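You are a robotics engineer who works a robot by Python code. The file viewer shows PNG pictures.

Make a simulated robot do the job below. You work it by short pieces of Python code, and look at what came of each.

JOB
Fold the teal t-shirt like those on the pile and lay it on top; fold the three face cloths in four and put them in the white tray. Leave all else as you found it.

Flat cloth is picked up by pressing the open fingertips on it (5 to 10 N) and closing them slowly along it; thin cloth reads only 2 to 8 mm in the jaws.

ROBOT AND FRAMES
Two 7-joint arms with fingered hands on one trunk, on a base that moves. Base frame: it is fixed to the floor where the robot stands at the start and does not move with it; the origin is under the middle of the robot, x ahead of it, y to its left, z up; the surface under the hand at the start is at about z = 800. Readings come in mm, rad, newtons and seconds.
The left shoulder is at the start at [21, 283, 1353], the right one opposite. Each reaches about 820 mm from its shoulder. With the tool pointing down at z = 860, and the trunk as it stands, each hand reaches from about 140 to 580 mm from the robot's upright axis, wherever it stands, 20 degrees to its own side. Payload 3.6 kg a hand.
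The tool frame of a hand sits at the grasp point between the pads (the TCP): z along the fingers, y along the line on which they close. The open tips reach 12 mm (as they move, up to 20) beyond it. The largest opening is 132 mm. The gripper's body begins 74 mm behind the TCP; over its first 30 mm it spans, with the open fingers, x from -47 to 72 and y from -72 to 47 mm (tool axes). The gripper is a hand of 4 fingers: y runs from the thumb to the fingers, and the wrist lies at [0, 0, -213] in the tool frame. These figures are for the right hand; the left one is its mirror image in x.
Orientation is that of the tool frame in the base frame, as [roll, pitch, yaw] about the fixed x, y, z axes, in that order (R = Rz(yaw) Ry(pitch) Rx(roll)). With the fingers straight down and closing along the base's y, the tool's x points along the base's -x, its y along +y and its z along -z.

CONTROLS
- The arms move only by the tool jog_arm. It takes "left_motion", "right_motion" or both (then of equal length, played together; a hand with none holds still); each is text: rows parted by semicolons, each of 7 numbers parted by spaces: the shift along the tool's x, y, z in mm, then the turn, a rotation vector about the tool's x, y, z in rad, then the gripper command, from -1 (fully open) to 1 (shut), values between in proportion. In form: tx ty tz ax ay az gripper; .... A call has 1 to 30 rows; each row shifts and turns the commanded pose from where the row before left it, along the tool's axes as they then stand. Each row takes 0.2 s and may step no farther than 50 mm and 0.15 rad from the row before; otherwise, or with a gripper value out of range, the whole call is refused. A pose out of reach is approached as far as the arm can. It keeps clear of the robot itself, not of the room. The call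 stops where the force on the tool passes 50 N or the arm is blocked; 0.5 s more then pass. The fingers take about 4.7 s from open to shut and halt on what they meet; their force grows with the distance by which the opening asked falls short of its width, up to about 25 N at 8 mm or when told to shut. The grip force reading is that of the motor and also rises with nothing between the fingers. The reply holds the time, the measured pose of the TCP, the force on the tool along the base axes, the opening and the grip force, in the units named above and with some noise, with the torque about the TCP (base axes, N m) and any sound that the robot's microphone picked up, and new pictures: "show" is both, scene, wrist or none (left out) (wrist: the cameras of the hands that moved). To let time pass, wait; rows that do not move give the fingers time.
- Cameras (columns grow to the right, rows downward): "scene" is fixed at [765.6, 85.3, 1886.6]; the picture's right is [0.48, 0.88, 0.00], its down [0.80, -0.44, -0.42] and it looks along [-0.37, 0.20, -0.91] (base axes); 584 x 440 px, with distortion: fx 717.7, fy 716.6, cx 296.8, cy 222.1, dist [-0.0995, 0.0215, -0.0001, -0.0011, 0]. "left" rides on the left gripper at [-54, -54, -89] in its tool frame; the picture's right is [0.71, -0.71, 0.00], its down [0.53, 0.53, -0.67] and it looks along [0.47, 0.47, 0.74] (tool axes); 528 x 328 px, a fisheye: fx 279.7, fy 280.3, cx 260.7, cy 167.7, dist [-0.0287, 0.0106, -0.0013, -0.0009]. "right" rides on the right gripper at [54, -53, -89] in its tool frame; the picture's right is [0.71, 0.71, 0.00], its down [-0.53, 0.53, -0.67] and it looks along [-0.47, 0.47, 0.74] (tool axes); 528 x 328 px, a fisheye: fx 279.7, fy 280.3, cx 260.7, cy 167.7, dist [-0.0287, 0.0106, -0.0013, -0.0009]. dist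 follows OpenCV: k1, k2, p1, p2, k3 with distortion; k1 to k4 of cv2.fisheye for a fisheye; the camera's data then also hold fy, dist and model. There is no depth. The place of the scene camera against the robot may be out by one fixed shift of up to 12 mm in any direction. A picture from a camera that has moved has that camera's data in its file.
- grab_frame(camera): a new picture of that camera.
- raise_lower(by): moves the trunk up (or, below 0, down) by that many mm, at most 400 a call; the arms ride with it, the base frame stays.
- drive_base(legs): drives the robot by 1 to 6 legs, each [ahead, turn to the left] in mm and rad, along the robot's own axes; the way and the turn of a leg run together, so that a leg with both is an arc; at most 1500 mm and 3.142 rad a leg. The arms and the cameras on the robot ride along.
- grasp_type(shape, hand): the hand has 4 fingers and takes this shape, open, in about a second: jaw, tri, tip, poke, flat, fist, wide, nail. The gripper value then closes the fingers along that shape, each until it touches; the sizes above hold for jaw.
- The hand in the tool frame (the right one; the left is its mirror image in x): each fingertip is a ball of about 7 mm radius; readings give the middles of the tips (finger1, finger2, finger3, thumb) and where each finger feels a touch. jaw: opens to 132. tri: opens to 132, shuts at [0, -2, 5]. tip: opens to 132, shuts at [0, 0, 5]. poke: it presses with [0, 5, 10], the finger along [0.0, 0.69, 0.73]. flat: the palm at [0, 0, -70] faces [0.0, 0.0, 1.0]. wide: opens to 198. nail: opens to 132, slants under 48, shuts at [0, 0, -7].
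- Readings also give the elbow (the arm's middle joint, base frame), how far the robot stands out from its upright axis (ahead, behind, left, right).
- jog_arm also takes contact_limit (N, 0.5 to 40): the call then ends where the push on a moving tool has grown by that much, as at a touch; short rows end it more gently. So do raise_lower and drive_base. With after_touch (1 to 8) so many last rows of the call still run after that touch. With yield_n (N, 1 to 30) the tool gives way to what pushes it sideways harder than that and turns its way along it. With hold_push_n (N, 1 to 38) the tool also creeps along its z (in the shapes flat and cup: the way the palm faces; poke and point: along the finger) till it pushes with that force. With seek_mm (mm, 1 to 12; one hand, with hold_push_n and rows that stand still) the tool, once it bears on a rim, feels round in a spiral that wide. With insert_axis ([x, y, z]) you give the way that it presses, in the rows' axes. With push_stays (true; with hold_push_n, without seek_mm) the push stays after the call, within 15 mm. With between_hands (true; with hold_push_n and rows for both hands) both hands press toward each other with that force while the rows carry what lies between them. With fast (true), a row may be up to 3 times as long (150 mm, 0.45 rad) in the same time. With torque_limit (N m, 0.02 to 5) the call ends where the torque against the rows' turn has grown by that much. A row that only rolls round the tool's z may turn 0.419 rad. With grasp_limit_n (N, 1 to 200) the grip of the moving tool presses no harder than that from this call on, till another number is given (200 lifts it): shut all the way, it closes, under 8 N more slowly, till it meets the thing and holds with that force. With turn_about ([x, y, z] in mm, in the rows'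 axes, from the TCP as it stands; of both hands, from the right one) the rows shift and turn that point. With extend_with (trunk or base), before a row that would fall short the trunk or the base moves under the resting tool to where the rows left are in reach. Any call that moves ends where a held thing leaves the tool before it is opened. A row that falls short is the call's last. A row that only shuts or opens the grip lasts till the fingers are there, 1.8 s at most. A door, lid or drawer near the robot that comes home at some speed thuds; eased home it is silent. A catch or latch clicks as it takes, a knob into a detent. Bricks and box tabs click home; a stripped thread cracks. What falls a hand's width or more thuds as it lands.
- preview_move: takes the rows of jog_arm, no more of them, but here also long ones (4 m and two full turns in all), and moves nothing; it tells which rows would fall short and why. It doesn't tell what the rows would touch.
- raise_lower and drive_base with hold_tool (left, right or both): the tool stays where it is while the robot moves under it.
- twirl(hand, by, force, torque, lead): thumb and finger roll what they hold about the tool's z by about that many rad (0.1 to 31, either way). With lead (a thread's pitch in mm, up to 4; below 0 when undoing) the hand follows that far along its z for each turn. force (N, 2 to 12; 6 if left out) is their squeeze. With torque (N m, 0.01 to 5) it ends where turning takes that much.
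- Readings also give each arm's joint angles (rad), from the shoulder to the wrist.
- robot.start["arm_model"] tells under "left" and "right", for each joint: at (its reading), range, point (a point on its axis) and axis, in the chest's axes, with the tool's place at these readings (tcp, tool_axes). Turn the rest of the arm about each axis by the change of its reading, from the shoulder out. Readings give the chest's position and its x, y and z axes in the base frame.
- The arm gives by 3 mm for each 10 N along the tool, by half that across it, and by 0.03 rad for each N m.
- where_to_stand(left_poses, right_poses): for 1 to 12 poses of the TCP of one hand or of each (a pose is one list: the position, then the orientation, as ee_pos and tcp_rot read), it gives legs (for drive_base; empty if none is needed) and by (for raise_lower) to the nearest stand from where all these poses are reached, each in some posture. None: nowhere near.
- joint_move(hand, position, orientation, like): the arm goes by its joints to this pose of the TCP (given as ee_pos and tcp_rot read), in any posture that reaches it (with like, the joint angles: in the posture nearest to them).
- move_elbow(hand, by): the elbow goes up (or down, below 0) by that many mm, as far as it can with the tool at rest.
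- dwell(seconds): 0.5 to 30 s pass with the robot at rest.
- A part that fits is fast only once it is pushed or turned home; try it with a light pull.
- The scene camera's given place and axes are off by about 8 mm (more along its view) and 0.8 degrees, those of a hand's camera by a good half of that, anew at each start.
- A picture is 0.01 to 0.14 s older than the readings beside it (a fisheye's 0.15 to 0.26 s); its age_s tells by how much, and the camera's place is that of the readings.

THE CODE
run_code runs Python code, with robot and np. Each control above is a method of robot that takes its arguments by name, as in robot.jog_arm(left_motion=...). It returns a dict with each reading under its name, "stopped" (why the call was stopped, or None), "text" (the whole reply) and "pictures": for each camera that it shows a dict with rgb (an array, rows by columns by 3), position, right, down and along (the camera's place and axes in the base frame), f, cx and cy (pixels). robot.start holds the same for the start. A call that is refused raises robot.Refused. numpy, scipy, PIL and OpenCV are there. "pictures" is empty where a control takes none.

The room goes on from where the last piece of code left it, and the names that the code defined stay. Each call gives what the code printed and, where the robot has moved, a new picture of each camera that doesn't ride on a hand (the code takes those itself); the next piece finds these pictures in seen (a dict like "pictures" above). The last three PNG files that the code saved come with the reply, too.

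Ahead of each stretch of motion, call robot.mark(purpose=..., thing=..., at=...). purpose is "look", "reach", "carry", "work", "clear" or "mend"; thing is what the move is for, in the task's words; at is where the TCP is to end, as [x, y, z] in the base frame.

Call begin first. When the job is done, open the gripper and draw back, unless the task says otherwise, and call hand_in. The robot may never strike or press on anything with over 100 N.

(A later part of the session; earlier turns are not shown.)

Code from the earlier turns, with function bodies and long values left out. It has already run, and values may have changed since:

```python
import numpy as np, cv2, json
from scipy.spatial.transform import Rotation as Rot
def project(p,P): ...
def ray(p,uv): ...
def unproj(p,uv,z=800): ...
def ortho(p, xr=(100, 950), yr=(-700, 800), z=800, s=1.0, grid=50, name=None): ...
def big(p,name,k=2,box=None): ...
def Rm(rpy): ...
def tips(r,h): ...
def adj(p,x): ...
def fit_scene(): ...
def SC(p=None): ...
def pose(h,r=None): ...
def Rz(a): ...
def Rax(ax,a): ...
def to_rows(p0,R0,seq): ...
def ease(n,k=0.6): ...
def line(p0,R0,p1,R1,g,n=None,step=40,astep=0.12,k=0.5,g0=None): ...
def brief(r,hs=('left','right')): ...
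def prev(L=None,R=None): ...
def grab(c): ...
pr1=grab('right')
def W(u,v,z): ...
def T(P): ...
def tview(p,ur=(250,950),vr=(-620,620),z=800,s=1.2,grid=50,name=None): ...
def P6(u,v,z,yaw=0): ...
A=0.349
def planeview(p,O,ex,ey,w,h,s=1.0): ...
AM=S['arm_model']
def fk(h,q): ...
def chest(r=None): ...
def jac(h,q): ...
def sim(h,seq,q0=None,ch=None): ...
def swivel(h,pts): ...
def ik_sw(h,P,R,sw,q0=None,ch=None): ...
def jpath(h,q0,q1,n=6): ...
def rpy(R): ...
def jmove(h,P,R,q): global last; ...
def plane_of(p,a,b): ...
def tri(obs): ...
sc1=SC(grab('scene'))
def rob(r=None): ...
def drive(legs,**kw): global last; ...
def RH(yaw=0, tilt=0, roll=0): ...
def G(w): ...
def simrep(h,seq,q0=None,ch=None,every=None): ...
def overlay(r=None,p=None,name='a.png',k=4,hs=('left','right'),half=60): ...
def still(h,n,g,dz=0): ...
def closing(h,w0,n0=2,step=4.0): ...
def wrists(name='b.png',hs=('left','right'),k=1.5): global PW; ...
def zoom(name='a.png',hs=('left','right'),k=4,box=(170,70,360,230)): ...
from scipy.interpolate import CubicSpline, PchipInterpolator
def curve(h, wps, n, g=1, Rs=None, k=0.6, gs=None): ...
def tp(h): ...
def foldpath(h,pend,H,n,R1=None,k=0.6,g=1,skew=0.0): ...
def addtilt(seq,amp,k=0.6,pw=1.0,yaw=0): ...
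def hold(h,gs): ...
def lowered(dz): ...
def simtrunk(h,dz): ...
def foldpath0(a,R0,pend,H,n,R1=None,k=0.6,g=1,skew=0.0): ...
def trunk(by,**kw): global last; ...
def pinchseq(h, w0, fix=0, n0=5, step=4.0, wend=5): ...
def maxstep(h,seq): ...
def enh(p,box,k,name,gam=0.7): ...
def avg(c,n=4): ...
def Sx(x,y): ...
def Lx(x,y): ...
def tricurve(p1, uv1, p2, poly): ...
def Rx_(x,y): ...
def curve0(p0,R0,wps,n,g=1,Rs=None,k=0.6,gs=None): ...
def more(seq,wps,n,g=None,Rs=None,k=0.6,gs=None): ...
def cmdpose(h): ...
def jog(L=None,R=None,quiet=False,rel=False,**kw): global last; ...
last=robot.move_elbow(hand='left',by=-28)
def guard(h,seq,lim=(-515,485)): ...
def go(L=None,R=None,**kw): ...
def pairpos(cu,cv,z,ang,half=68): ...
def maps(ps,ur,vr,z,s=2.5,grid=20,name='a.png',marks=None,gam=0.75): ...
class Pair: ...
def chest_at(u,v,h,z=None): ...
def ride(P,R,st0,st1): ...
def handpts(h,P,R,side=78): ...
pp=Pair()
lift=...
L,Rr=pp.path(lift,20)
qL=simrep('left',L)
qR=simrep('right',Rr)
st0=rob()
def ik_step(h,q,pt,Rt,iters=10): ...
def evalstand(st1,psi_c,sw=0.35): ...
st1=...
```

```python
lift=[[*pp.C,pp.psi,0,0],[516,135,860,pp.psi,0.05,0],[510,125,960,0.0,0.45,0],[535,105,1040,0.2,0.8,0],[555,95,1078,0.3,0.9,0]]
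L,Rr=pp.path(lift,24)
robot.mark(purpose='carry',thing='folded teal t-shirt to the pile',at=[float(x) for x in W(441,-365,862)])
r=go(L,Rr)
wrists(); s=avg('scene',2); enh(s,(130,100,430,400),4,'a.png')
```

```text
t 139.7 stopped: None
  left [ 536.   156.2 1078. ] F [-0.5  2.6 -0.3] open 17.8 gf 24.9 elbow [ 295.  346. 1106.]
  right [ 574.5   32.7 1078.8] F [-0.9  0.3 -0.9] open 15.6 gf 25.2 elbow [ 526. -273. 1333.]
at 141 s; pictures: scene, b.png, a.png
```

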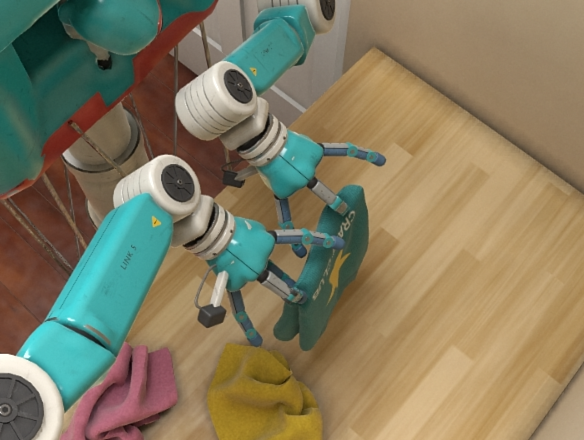

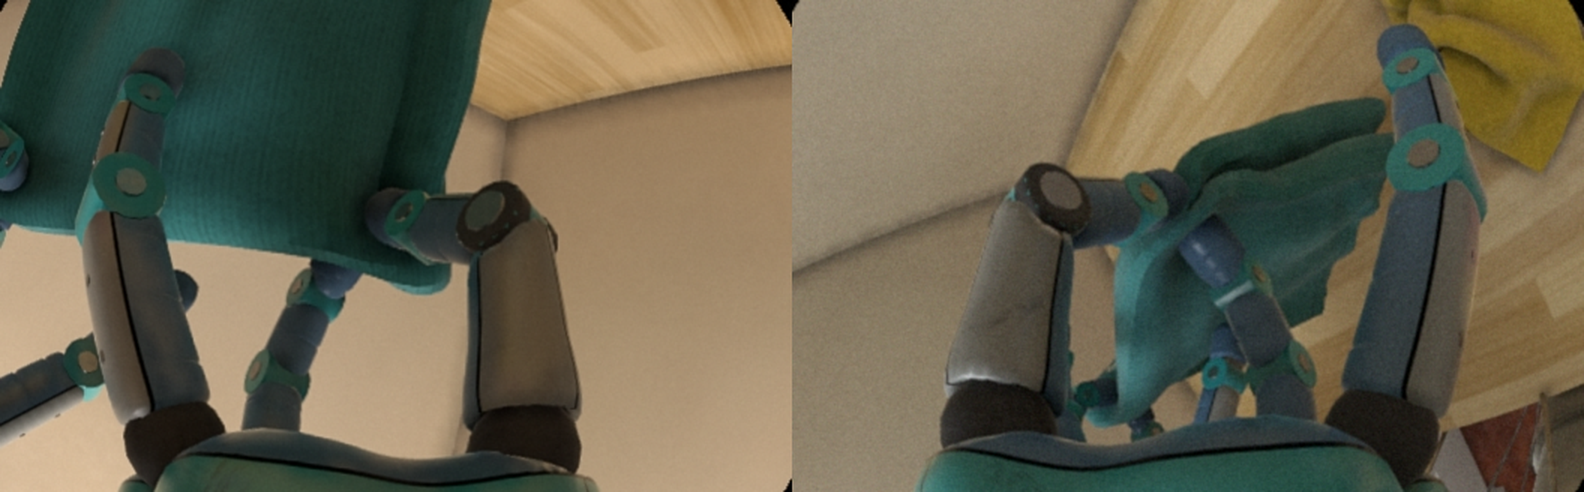

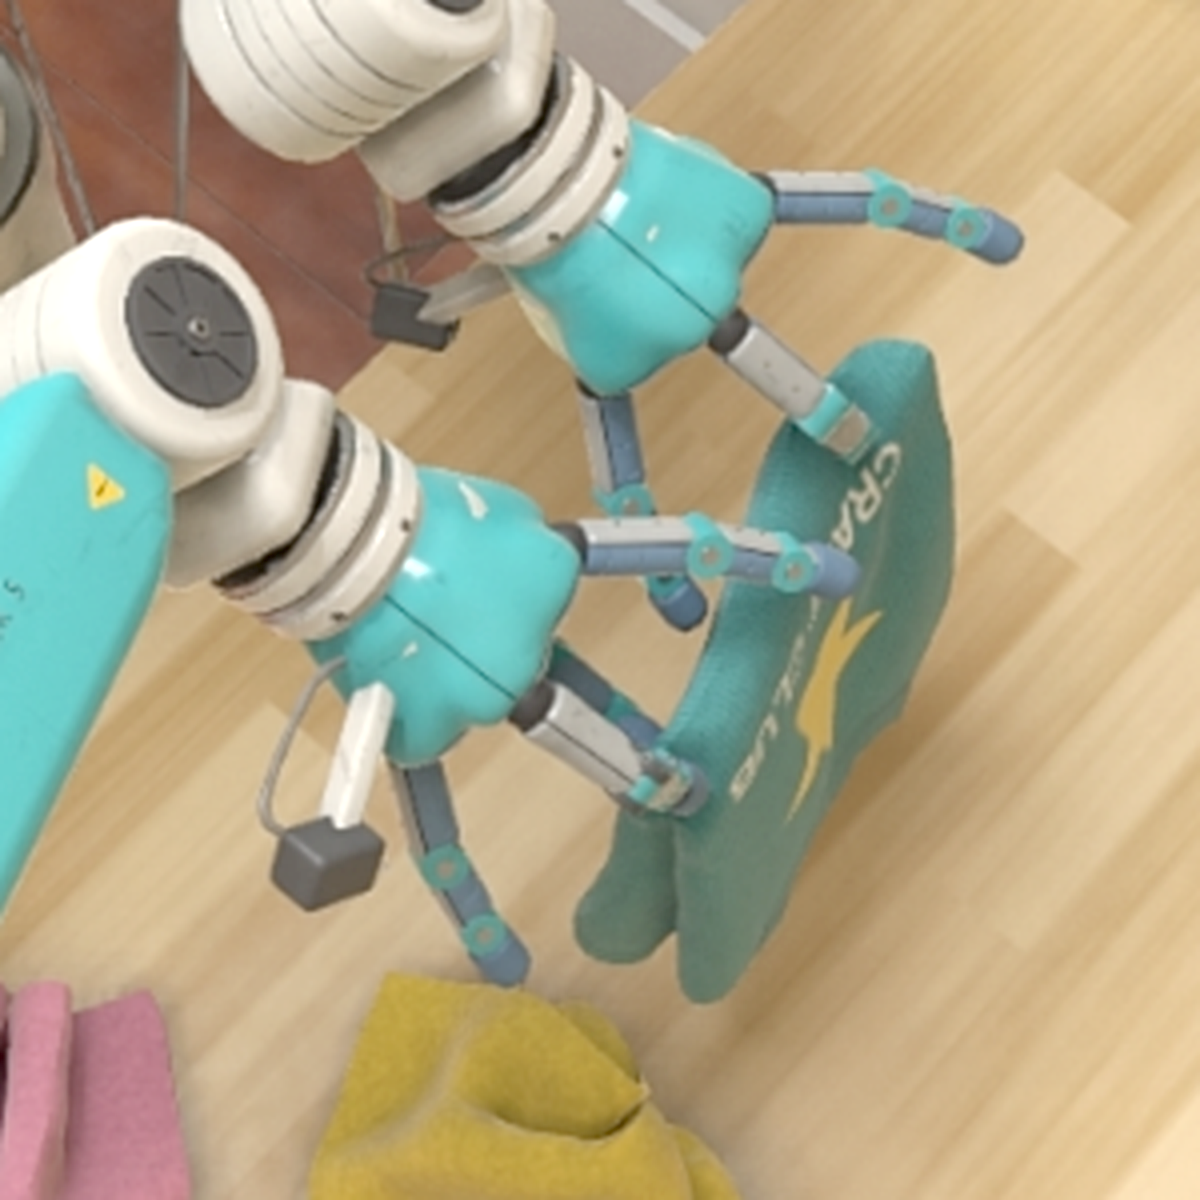

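```python
for a,b in [((705,998),(1380,110)),((605,955),(1385,140))]:
    X,e=tri([(s,(130+a[0]/4-.5,100+a[1]/4-.5)),(PW['right'],((b[0]-792)/1.5-.5,b[1]/1.5-.5))]); print(T(X).round(0),e,(T(X)-tp('right')).round(0))
P,R=pose('right'); q,e,pts=ik_sw('right',P,R,0.5); print(q.round(2),T(pts[3]).round(0))
last=robot.move_elbow(hand='right',by=float(pts[3][2]-last['right_elbow'][2])); brief(last,['right']); print(T(last['right_elbow']).round(0),last['right_joint angles'],last['stands out'],tp('right'))
```

```text
[599.  28. 883.] [1.2, 1.2] [  25.   -5. -196.]
[575.   6. 963.] [4.7, 4.7] [   0.  -27. -116.]
[ 0.23  0.15 -0.8   2.11 -0.19 -1.48 -1.99] [ 303. -248. 1093.]
t 142.8 stopped: None
  right [528.5, 226.8, 1078.3] [-2.404, 0.391, -1.257] F [-1.0, 0.7, -0.8] open 15.6 gf 25.3 elbow [369.3, -129.0, 1093.0]
[ 303. -248. 1093.] [0.234, 0.148, -0.798, 2.119, -0.194, -1.484, -1.991] [430.0, 260.0, 360.0, 380.0] [ 574.19558612   32.40245173 1078.3       ]
at 143 s; pictures: scene
```

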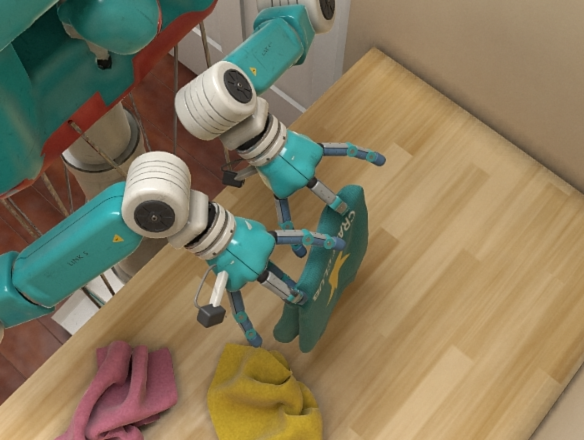

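```python
u,v,h=rob(); h2=-0.8
d=np.linalg.solve([[-np.cos(h),np.cos(h2)],[-np.sin(h),np.sin(h2)]],[158-u,-100-v]); print(d)
r=drive([[-d[0],0],[0,h2-h],[d[1],0]])
print(tp('left'),tp('right'),T(r['left_elbow']),T(r['right_elbow']),r['stands out'])
wrists()
```

```text
[137.67918749 188.87321897]
t 150.5 stopped: None
  left [563.0, -115.3, 1078.0] [2.409, -0.389, 1.002] F [0.7, 2.0, -0.7] open 17.6 gf 25.1 elbow [453.9, 169.8, 1105.1]
  right [533.4, -241.8, 1079.2] [-2.4, 0.394, -2.133] F [-0.2, 1.1, 0.0] open 14.3 gf 25.0 elbow [159.0, -348.2, 1092.9]
  stand u,v,h [171.586 -90.533  -0.807] chest [188.8, -21.3, 1390.4]
[ 489.63183656 -300.87165807 1078.        ] [ 418.55854806 -409.6236588  1079.2       ] [ 484.60121559    4.34877515 1105.1       ] [  30.34484007 -381.58017595 1092.9       ] [420.0, 260.0, 360.0, 380.0]
at 153 s; pictures: scene, b.png
```

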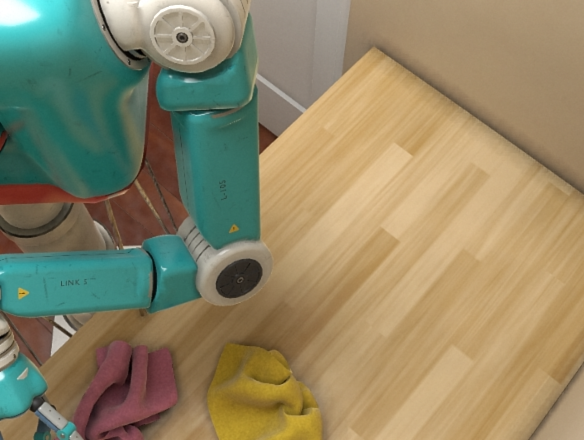

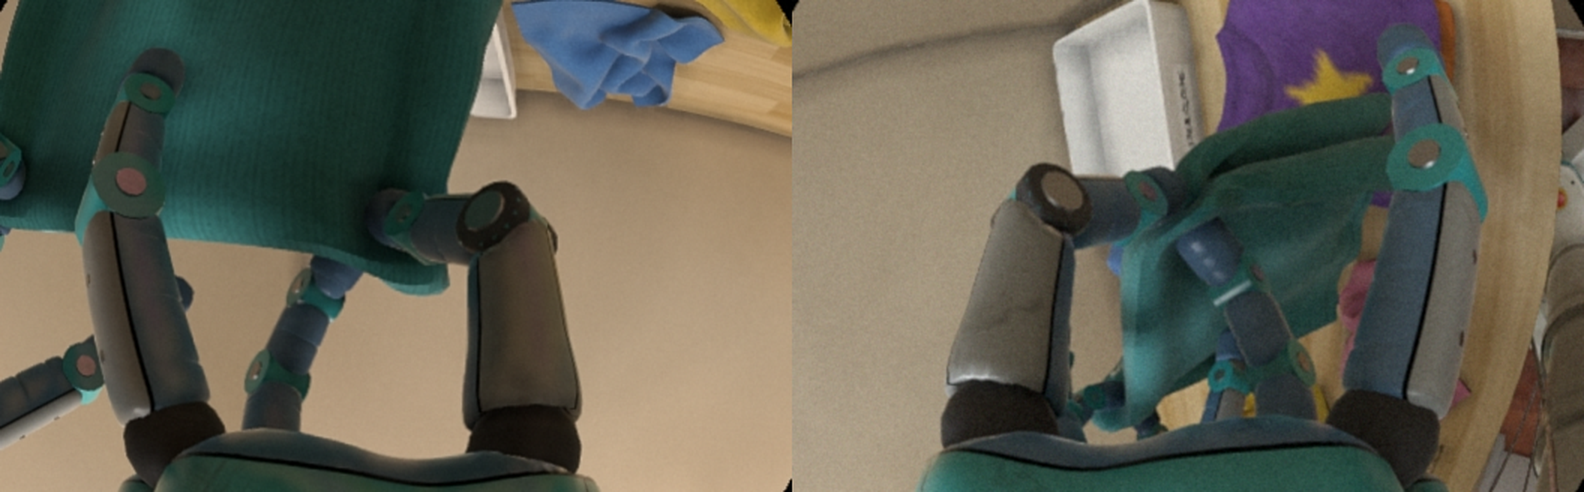

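```python
PWc=dict(PW)
maps([PW['right'],pr1],(370,760),(-640,-300),832,s=2.0,grid=50,name='a.png')
maps([PW['left']],(600,960),(-380,50),815,s=2.2,grid=50,name='c.png')
pp=Pair(); print(pp.C,pp.psi)
# pp is now relative to a pose that already leans by 0.9
def K(u,v,z,psi,tau,rho): return [u,v,z,psi,tau-0.9,rho]
app=[K(*pp.C,pp.psi,0.9,0),K(545,-415,1076,-0.25,0.9,-0.1),K(622,-441,1052,-0.1,0.85,-0.18)]
L,Rr=pp.path(app,11)
lay=[app[-1],K(596,-441,1026,-0.1,0.82,-0.18),K(560,-440,998,-0.1,0.78,-0.17),K(505,-437,945,-0.11,0.68,-0.13),K(462,-433,890,-0.13,0.58,-0.07),K(434,-430,864,-0.14,0.5,-0.03)]
L2,R2=pp.path(lay,19)
simrep('left',L+L2);simrep('right',Rr+R2); print(prev(L+L2,Rr+R2)['text'])
print(min(handpts('right',p,R)[0][:,1].min() for p,R,g in Rr+R2).round(),min(handpts('right',p,R)[1][1]-58 for p,R,g in Rr+R2).round())
print(handpts('right',*R2[-1][:2])[0].round(0),handpts('left',*L2[-1][:2])[0].round(0))
```

```text
[ 454.09519231 -355.24765843 1078.6       ] -0.5788565896347085
left n 30 maxerr 0.0 elbow v -89.0 0.0 z min 1107.0 end elbow [ 427.  -89. 1139.] margins [1.53 0.2  1.57 0.49 2.39 0.07 1.71]
right n 30 maxerr 0.0 elbow v -466.0 -390.0 z min 1098.0 end elbow [  60. -455. 1132.] margins [1.42 0.49 1.77 0.43 2.32 0.56 0.42]
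left hand would fall short: row 28 (row 28: the arm would meet the robot's body; short by 11.0 mm and 0.035 rad; the last pose is in reach with the trunk moved by -200.0 mm; with extend_with the robot looks for a place from which the rows are in reach)
left fingertips at the last pose, as now bent (base frame): [[527.0, -264.0, 844.0], [549.0, -195.0, 865.0], [561.0, -121.0, 875.0], [535.0, -190.0, 859.0]]
right fingertips at the last pose, as now bent (base frame): [[555.0, -392.0, 844.0], [566.0, -320.0, 863.0], [589.0, -248.0, 876.0], [581.0, -323.0, 863.0]]
-582.0 -546.0
[[ 401. -576.  953.]
 [ 381. -564.  843.]
 [ 472. -425.  879.]
 [ 362. -458.  884.]
 [ 451. -527.  926.]] [[ 330. -378.  913.]
 [ 490. -296.  879.]
 [ 398. -435.  844.]
 [ 470. -399.  926.]
 [ 381. -330.  885.]]
at 153 s; pictures: scene, a.png, c.png
```

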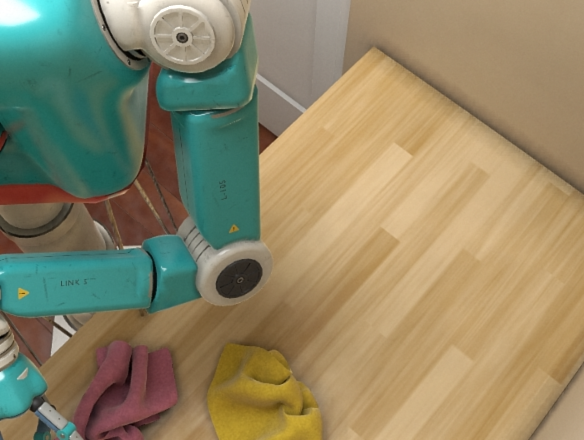

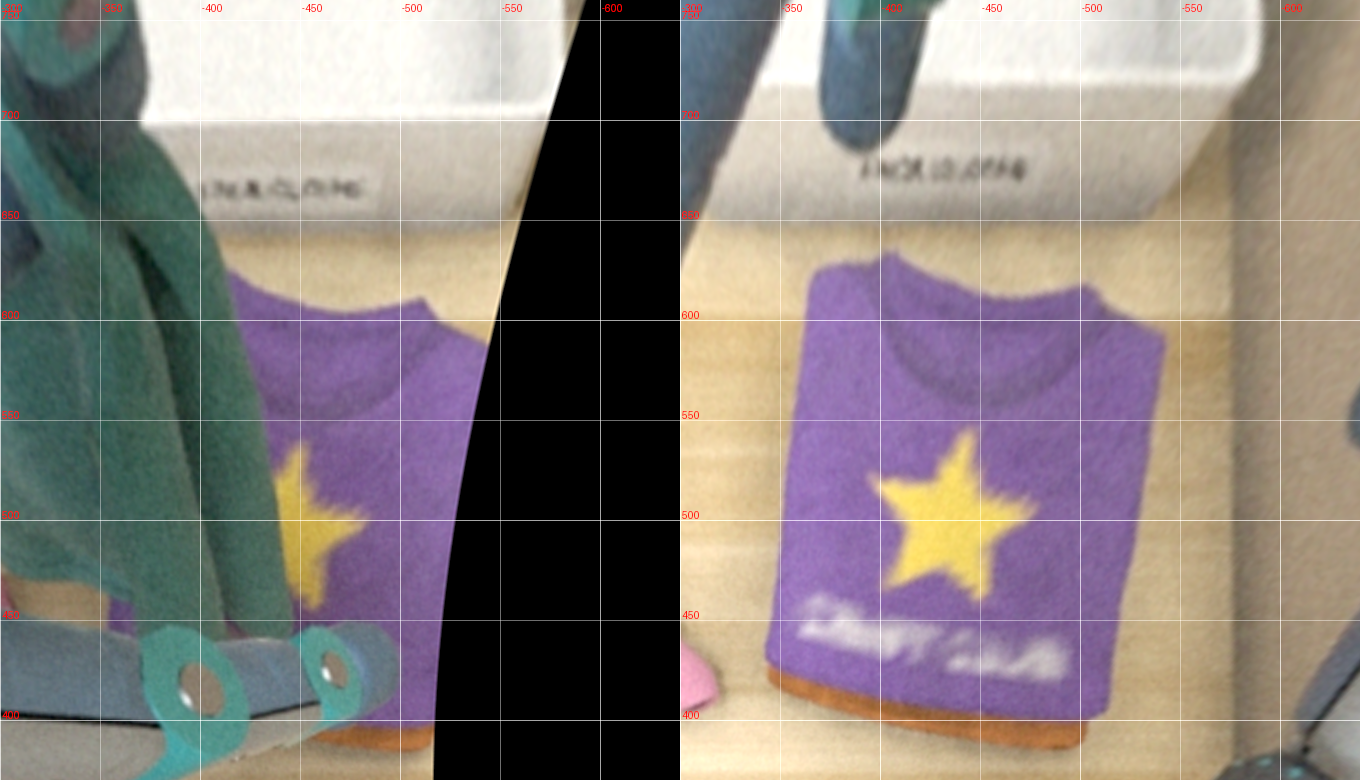

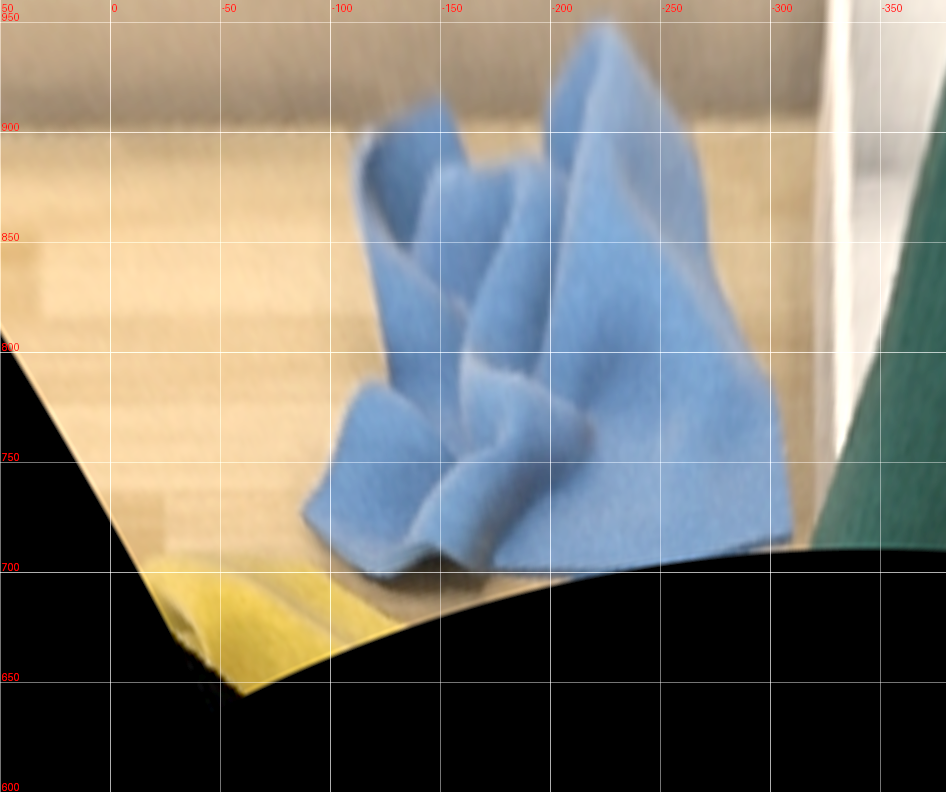

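```python
app=[K(*pp.C,pp.psi,0.9,0),K(550,-418,1076,-0.25,0.9,-0.1),K(625,-442,1052,-0.1,0.9,-0.18),K(636,-443,1016,-0.1,0.88,-0.2)]
L,Rr=pp.path(app,14)
for tend in (0.4,0.3,0.2):
    lay=[app[-1],K(606,-443,1004,-0.1,0.82,-0.2),K(567,-442,992,-0.1,0.75,-0.19),K(527,-440,973,-0.11,0.65,-0.17),K(493,-438,946,-0.12,0.35+tend/2,-0.14),K(464,-436,913,-0.13,tend+0.1,-0.1),K(445,-434,882,-0.14,tend+0.03,-0.08),K(436,-433,862,-0.14,tend,-0.06)]
    L2,R2=pp.path(lay,16)
    print(tend,prev(L+L2,Rr+R2)['text'][:220])
simrep('left',L+L2);simrep('right',Rr+R2)
print(min(handpts('right',p,R)[0][:,1].min() for p,R,g in Rr+R2).round(),min(handpts('right',p,R)[1][1]-58 for p,R,g in Rr+R2).round())
```

```text
0.4 left hand would fall short: row 30 (row 30: the arm would meet the robot's body; short by 10.0 mm and 0.017 rad; the last pose is in reach with the trunk moved by -200.0 mm; with extend_with the robot looks for a place f
0.3 every row is in reach
left fingertips at the last pose, as now bent (base frame): [[528.0, -268.0, 850.0], [552.0, -197.0, 862.0], [565.0, -123.0, 865.0], [537.0, -193.0, 859.0]]
right fingertips at the last pose, as now
0.2 every row is in reach
left fingertips at the last pose, as now bent (base frame): [[527.0, -268.0, 854.0], [552.0, -197.0, 861.0], [565.0, -123.0, 861.0], [537.0, -193.0, 860.0]]
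right fingertips at the last pose, as now
left n 30 maxerr 0.0 elbow v -83.0 1.0 z min 1107.0 end elbow [ 430.  -83. 1136.] margins [1.53 0.2  1.57 0.49 2.4  0.07 1.95]
right n 30 maxerr 0.0 elbow v -471.0 -389.0 z min 1097.0 end elbow [ 129. -453. 1160.] margins [1.42 0.42 1.75 0.43 2.25 0.56 0.37]
-584.0 -553.0
at 153 s; pictures: scene
```

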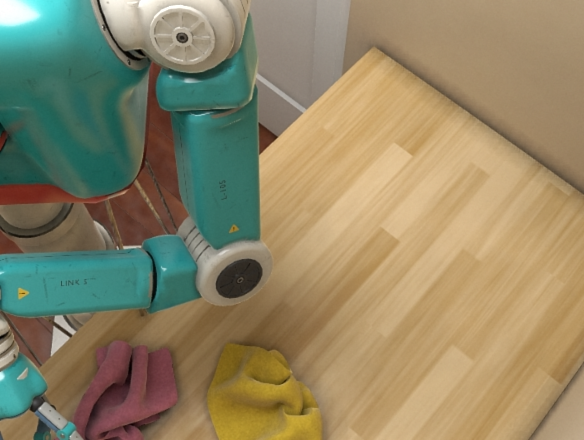

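```python
tend=0.3
lay=[app[-1],K(606,-443,1004,-0.1,0.82,-0.2),K(567,-442,992,-0.1,0.75,-0.19),K(527,-440,973,-0.11,0.65,-0.17),K(493,-438,946,-0.12,0.35+tend/2,-0.14),K(464,-436,913,-0.13,tend+0.1,-0.1),K(445,-434,882,-0.14,tend+0.03,-0.08),K(436,-433,862,-0.14,tend,-0.06)]
L2,R2=pp.path(lay,18)
r=go(L,Rr)
wrists()
```

```text
t 157.0 stopped: None
  left [ 643.7 -380.2 1014.8] F [ 2.1  1.6 -0.3] open 17.6 gf 25.2 elbow [ 467.  -59. 1127.]
  right [ 630.8 -509.6 1015.2] F [-0.2  0.9 -0.7] open 14.3 gf 24.9 elbow [ 195. -448. 1204.]
at 157 s; pictures: scene, b.png
```

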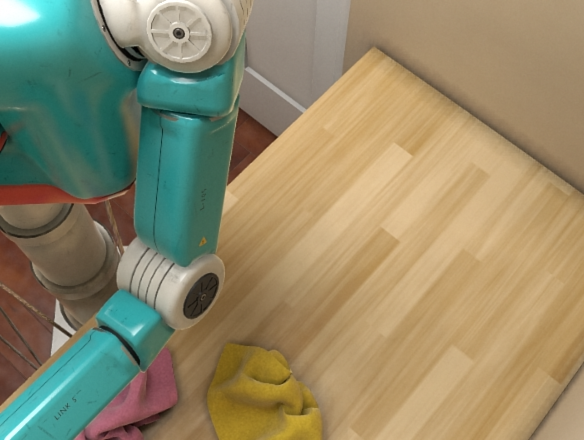

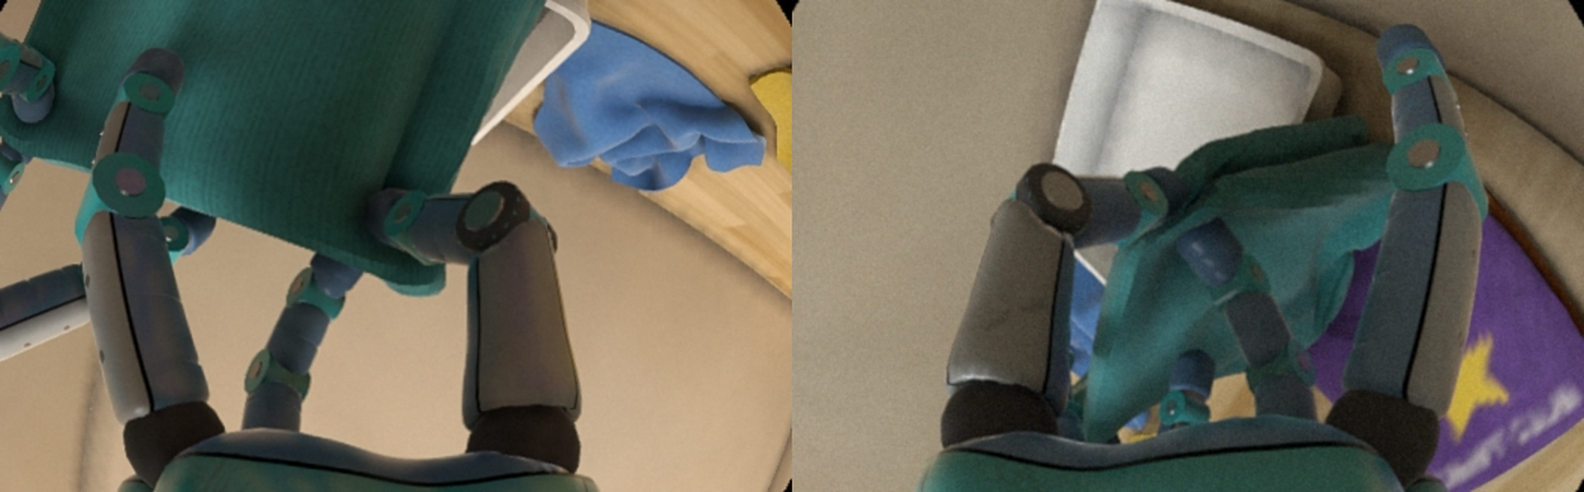

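```python
PWt=dict(PW)
maps([PW['right']],(400,950),(-640,-300),832,s=1.8,grid=50,name='a.png')
r=go(L2,R2)
wrists()
maps([PW['right'],PW['left']],(340,720),(-620,-300),850,s=2.0,grid=50,name='c.png')
```

```text
t 161.5 stopped: None
  left [ 444.6 -368.5  864. ] F [ 1.3 -0.7  3. ] open 16.3 gf 25.0 elbow [ 465.  -88. 1143.]
  right [ 427.1 -497.3  863.2] F [0.3 1.1 2.7] open 13.9 gf 24.8 elbow [ 103. -461. 1148.]
at 164 s; pictures: scene, a.png, b.png, c.png
```

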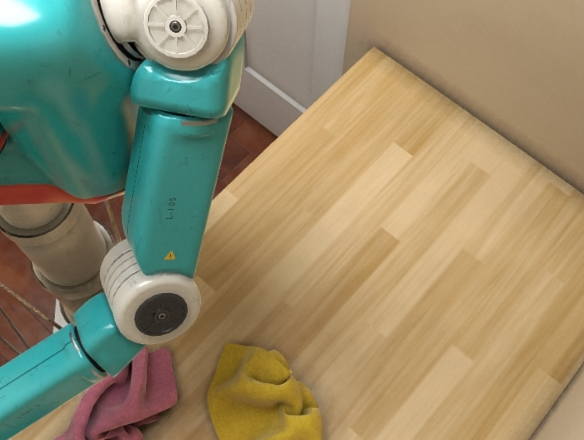

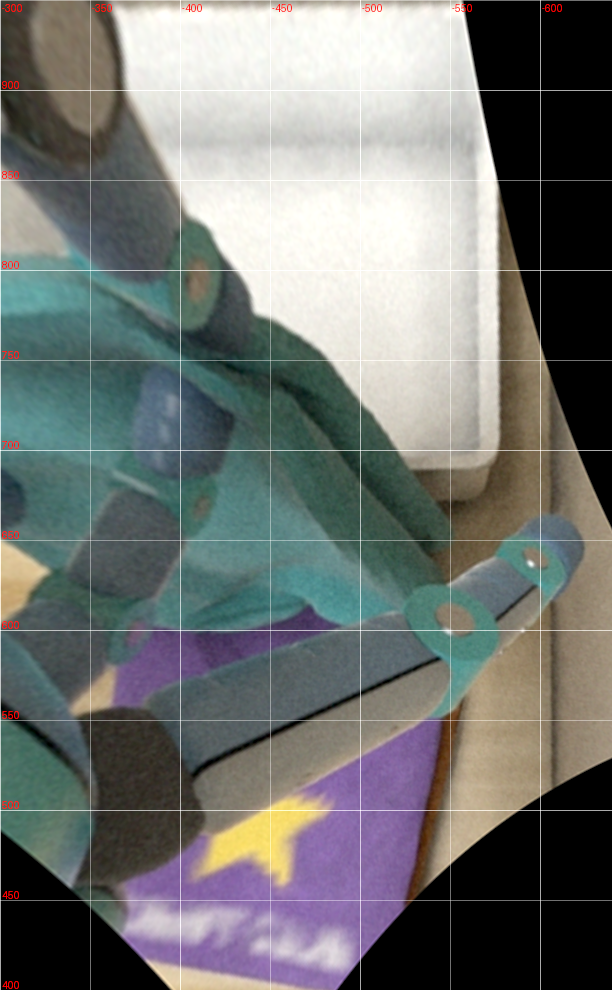

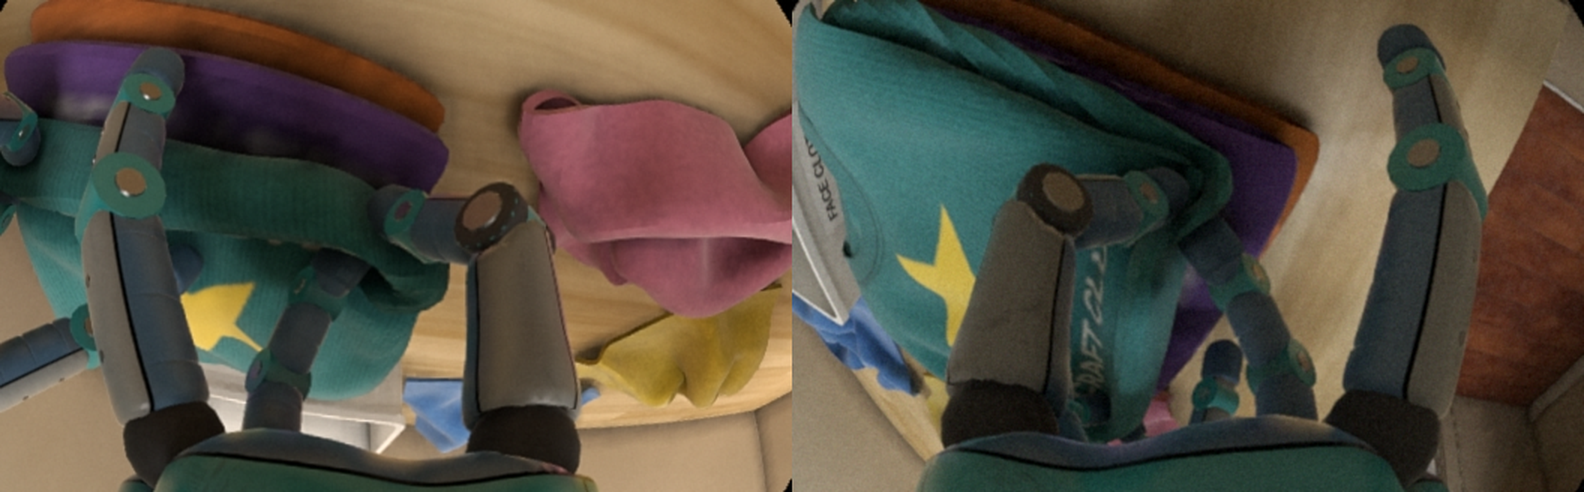

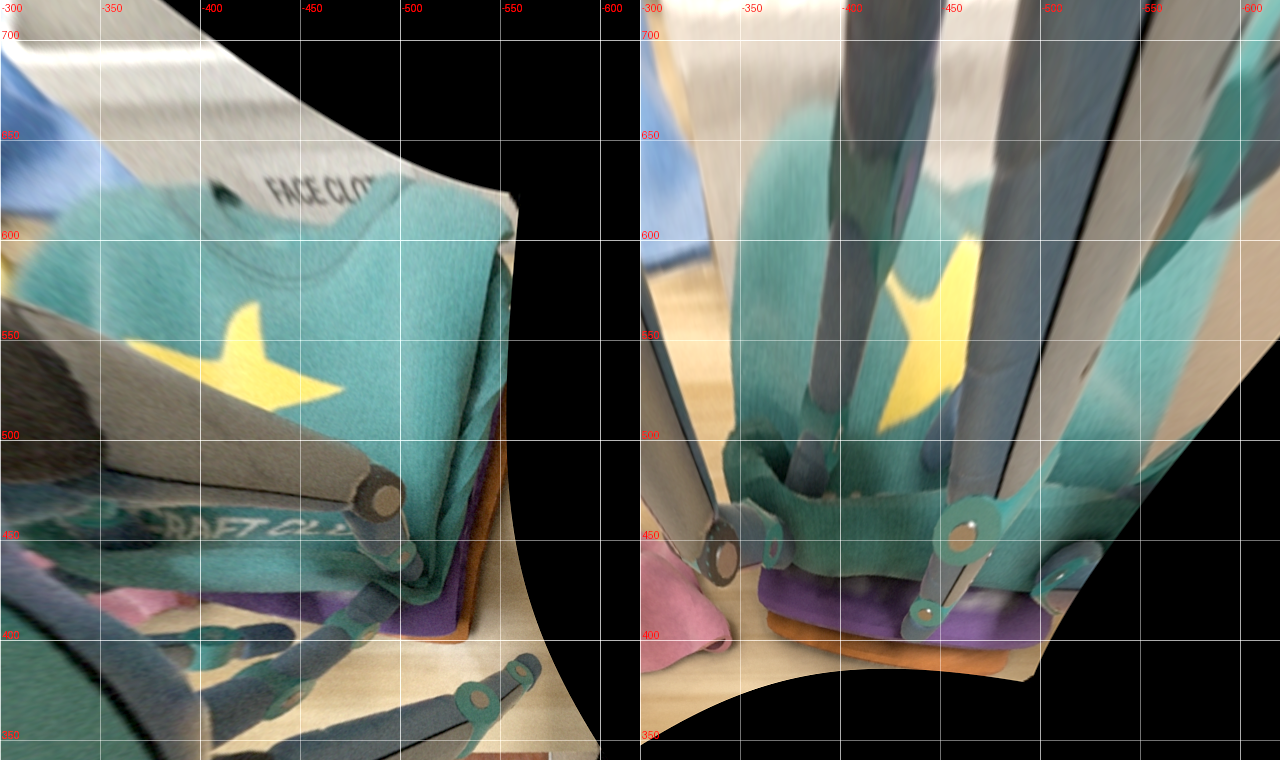

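```python
l,rr=tp('left'),tp('right'); g=G(34)
RL,RR_=pose('left')[1],pose('right')[1]
L=[(W(*(l+[0,0,dz])),RL,g) for dz in (1,3,6,9)]; Rr=[(W(*(rr+[0,0,dz])),RR_,g) for dz in (1,3,6,9)]
RL2=Rz(A)@Rax([0,1,0],0.2)@Rz(-A)@RL
L=more(L,[l+[-14,4,14],l+[-26,10,30],l+[-22,25,85]],9,None,[Rz(A)@Rax([0,1,0],0.08)@Rz(-A)@RL,RL2,RL2])
Rr=more(Rr,[rr+[-14,4,14],rr+[-28,10,30],rr+[-40,25,85]],9)
print(prev(L,Rr)['text'][:300]); simrep('left',L); simrep('right',Rr)
```

```text
every row is in reach
left fingertips at the last pose, as now bent (base frame): [[496.0, -251.0, 945.0], [521.0, -180.0, 947.0], [534.0, -106.0, 942.0], [505.0, -176.0, 946.0]]
right fingertips at the last pose, as now bent (base frame): [[508.0, -384.0, 935.0], [522.0, -311.0, 946.0], [545.0, -23
left n 13 maxerr 0.0 elbow v -89.0 -58.0 z min 1133.0 end elbow [ 491.  -58. 1133.] margins [1.7  0.31 1.57 0.99 2.43 0.27 1.73]
right n 13 maxerr 0.0 elbow v -482.0 -460.0 z min 1141.0 end elbow [  52. -482. 1145.] margins [1.67 0.62 1.74 0.89 2.28 0.53 0.41]
at 169 s; pictures: scene
```

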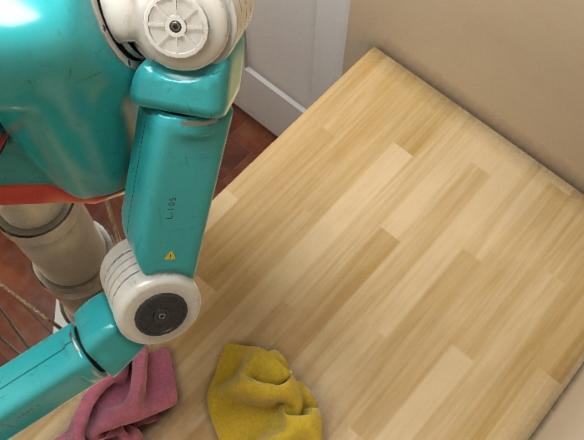

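```python
robot.mark(purpose='clear',thing='folded teal t-shirt on the pile',at=[float(x) for x in L[-1][0]])
r=go(L,Rr)
wrists(k=2)
maps([PW['right'],PW['left']],(340,720),(-620,-300),855,s=2.0,grid=50,name='c.png')
```

```text
t 171.7 stopped: None
  left [ 422.5 -343.2  949.9] F [ 0.1 -0.   0.1] open 33.4 gf 0.0 elbow [ 489.  -58. 1132.]
  right [ 387.5 -472.7  947.7] F [-0.1 -0.1  0.2] open 33.4 gf 0.1 elbow [  53. -481. 1144.]
at 172 s; pictures: scene, c.png
```

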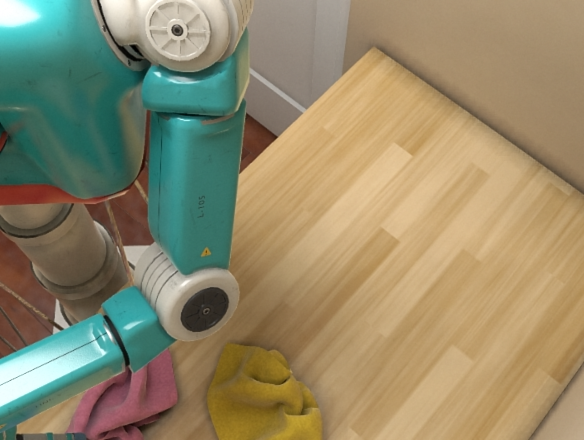

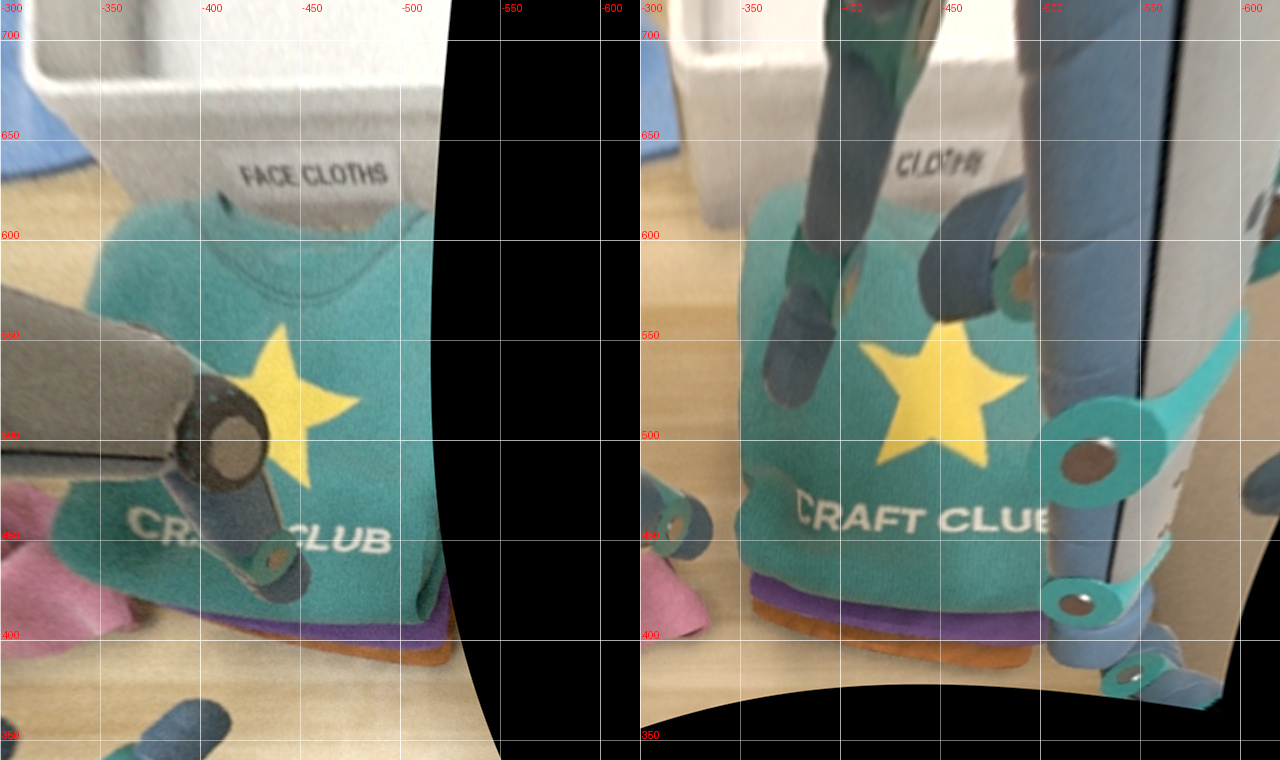

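```python
PWs={h:avg(h,3) for h in ('left','right')}
big(PWs['left'],'a.png',3); big(PWs['right'],'b.png',3)
def back(p,u,v,z): 
    return project(p,W(u,v,z))
for nm,a,b in [('star top',(558,-441),(565,-455)),('star right',(519,-480),(529,-494)),('star lowright',(475,-455),(486,-474)),('C of CLUB',(450,-450),(460,-457)),('C of CRAFT',(458,-368),(467,-381))]:
    X,e=tri([(PW['right'],back(PW['right'],*a,855)),(PW['left'],back(PW['left'],*b,855))]); print(nm,T(X).round(0),e)
```

```text
star top [ 547. -448.  868.] [1.4, 1.4]
star right [ 513. -483.  868.] [2.6, 2.6]
star lowright [ 469. -462.  873.] [2.8, 2.8]
C of CLUB [ 451. -452.  863.] [3.7, 3.7]
C of CRAFT [ 455. -379.  869.] [2.6, 2.6]
at 172 s; pictures: a.png, b.png
```

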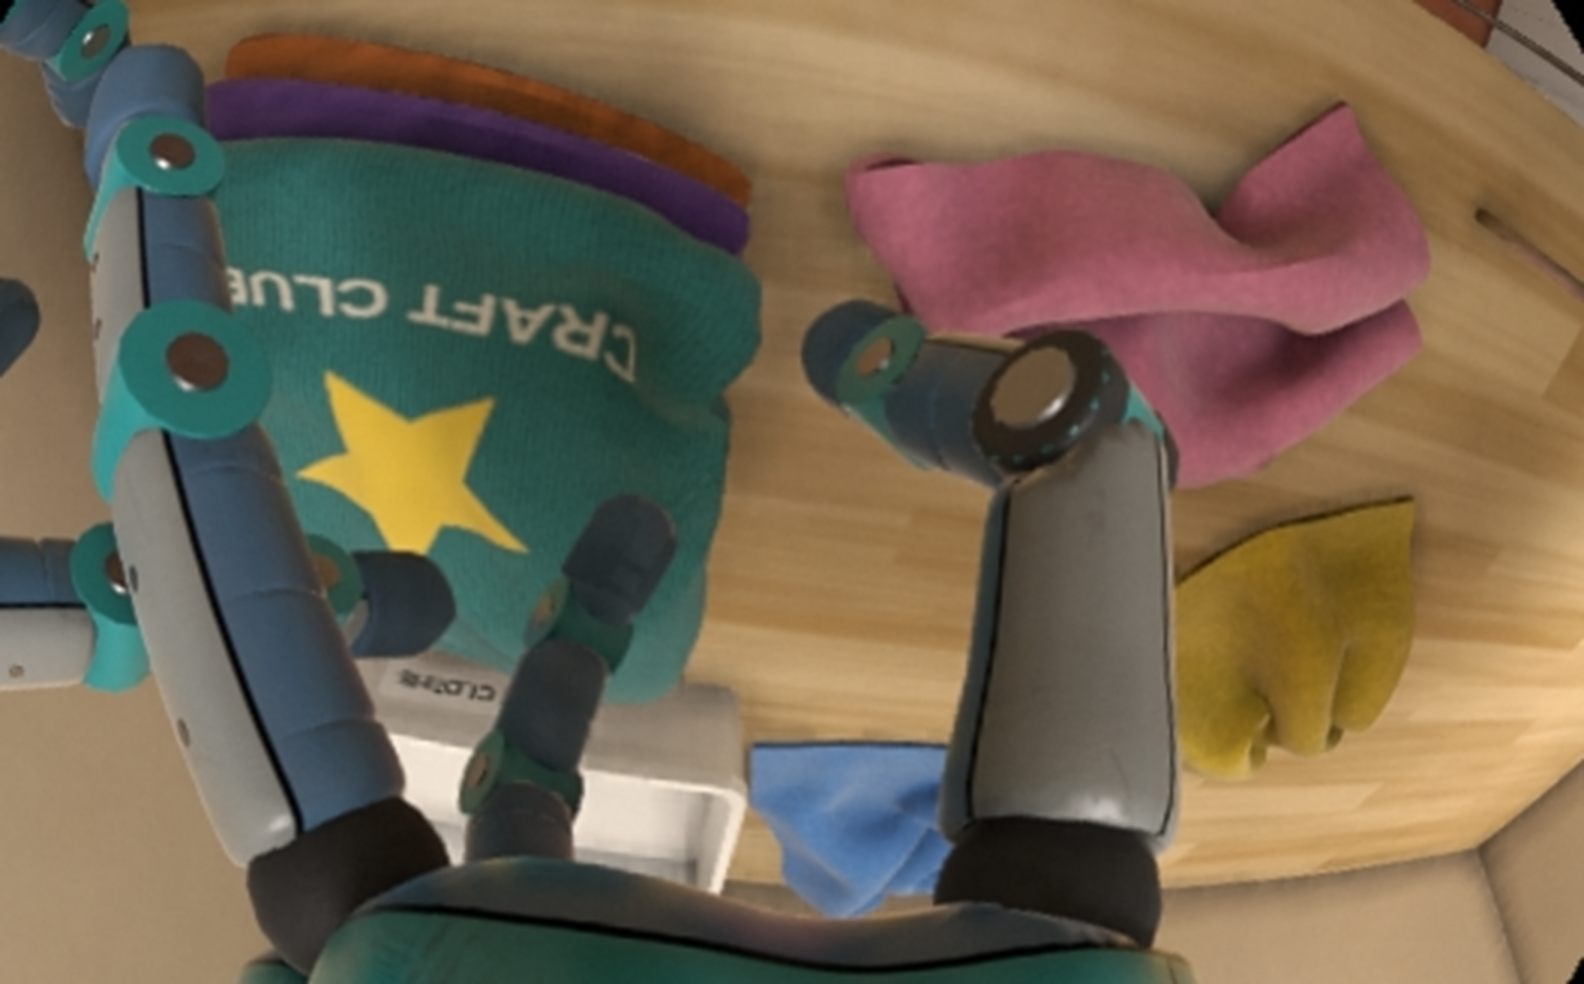

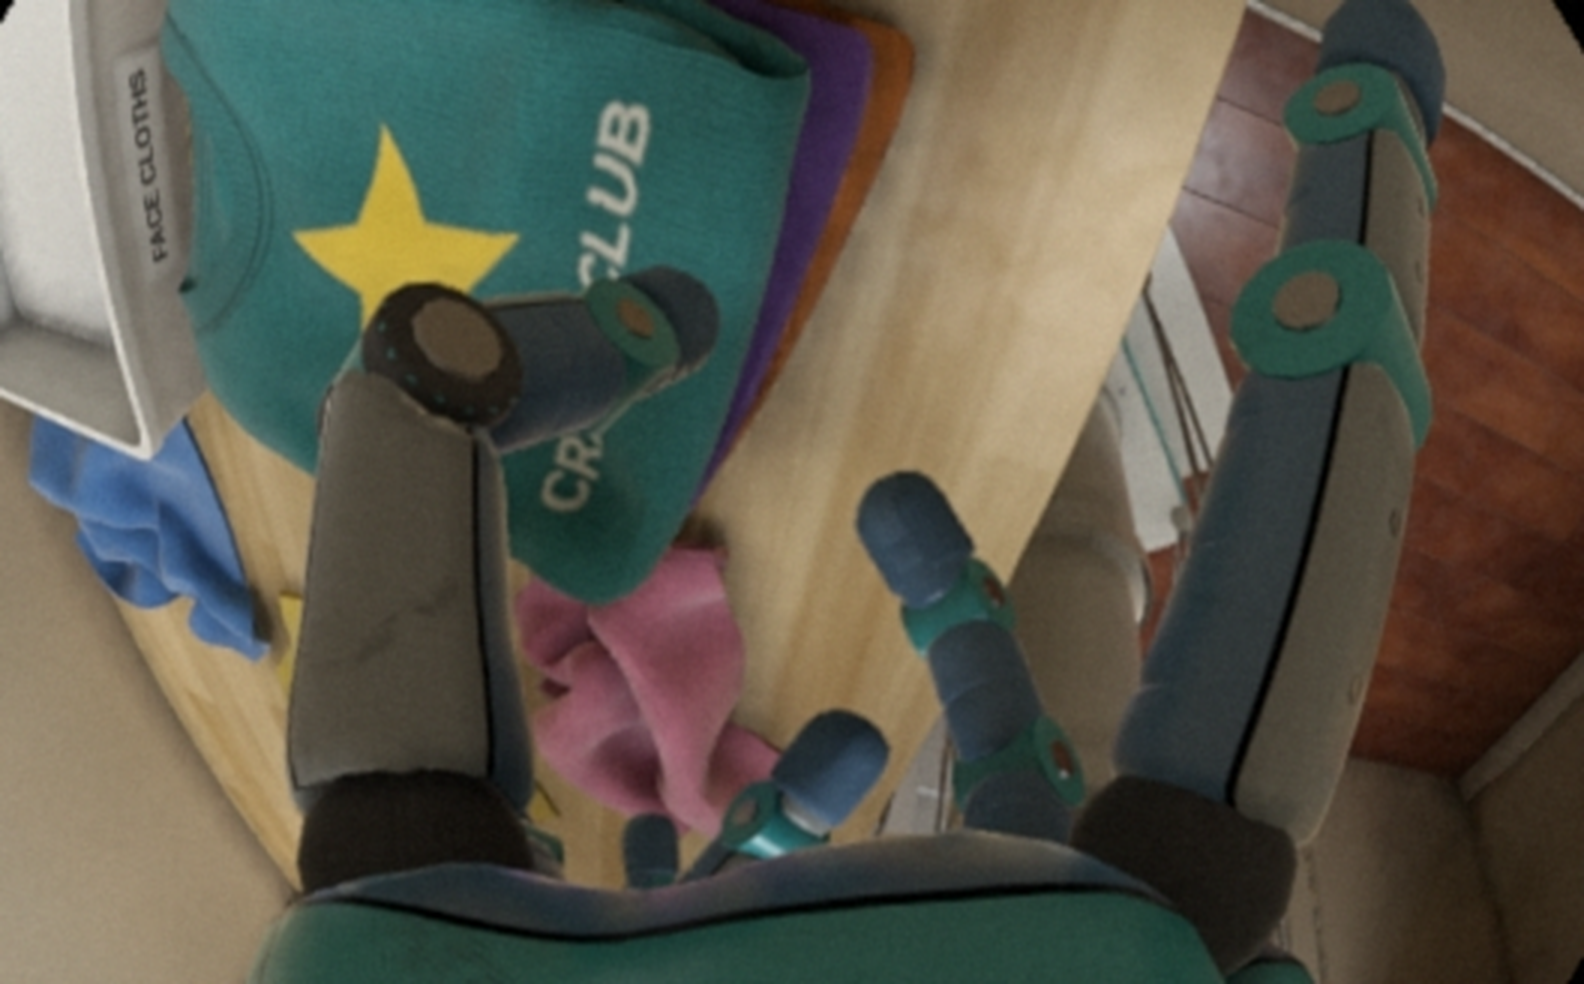

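```python
def f3(x,y): return (x/3-.5,y/3-.5)
pL,pR=PWs['left'],PWs['right']
print('bump',tricurve(pR,f3(600,603),pL,[f3(*q) for q in [(700,245),(745,260),(762,300),(755,355),(725,392)]]))
print('bump2',tricurve(pR,f3(530,575),pL,[f3(*q) for q in [(700,245),(745,260),(762,300),(755,355),(725,392),(680,400)]]))
print('shoulder',tricurve(pR,f3(215,395),pL,[f3(*q) for q in [(700,620),(685,680),(650,702),(610,700)]]))
s=avg('scene',3)
maps([s,pL],(320,740),(-340,60),805,s=1.9,grid=50,name='a.png')
maps([PWc['left'],PWt['left']],(660,960),(-340,-40),805,s=2.5,grid=50,name='b.png')
enh(sc1,(40,325,340,440),5,'c.png',0.9)
```

```text
bump (array([ 438., -349.,  874.]), [0.1, 0.1])
bump2 (array([ 458., -361.,  882.]), [0.0, 0.0])
shoulder (array([ 626., -357.,  846.]), [0.0, 0.0])
at 172 s; pictures: a.png, b.png, c.png
```

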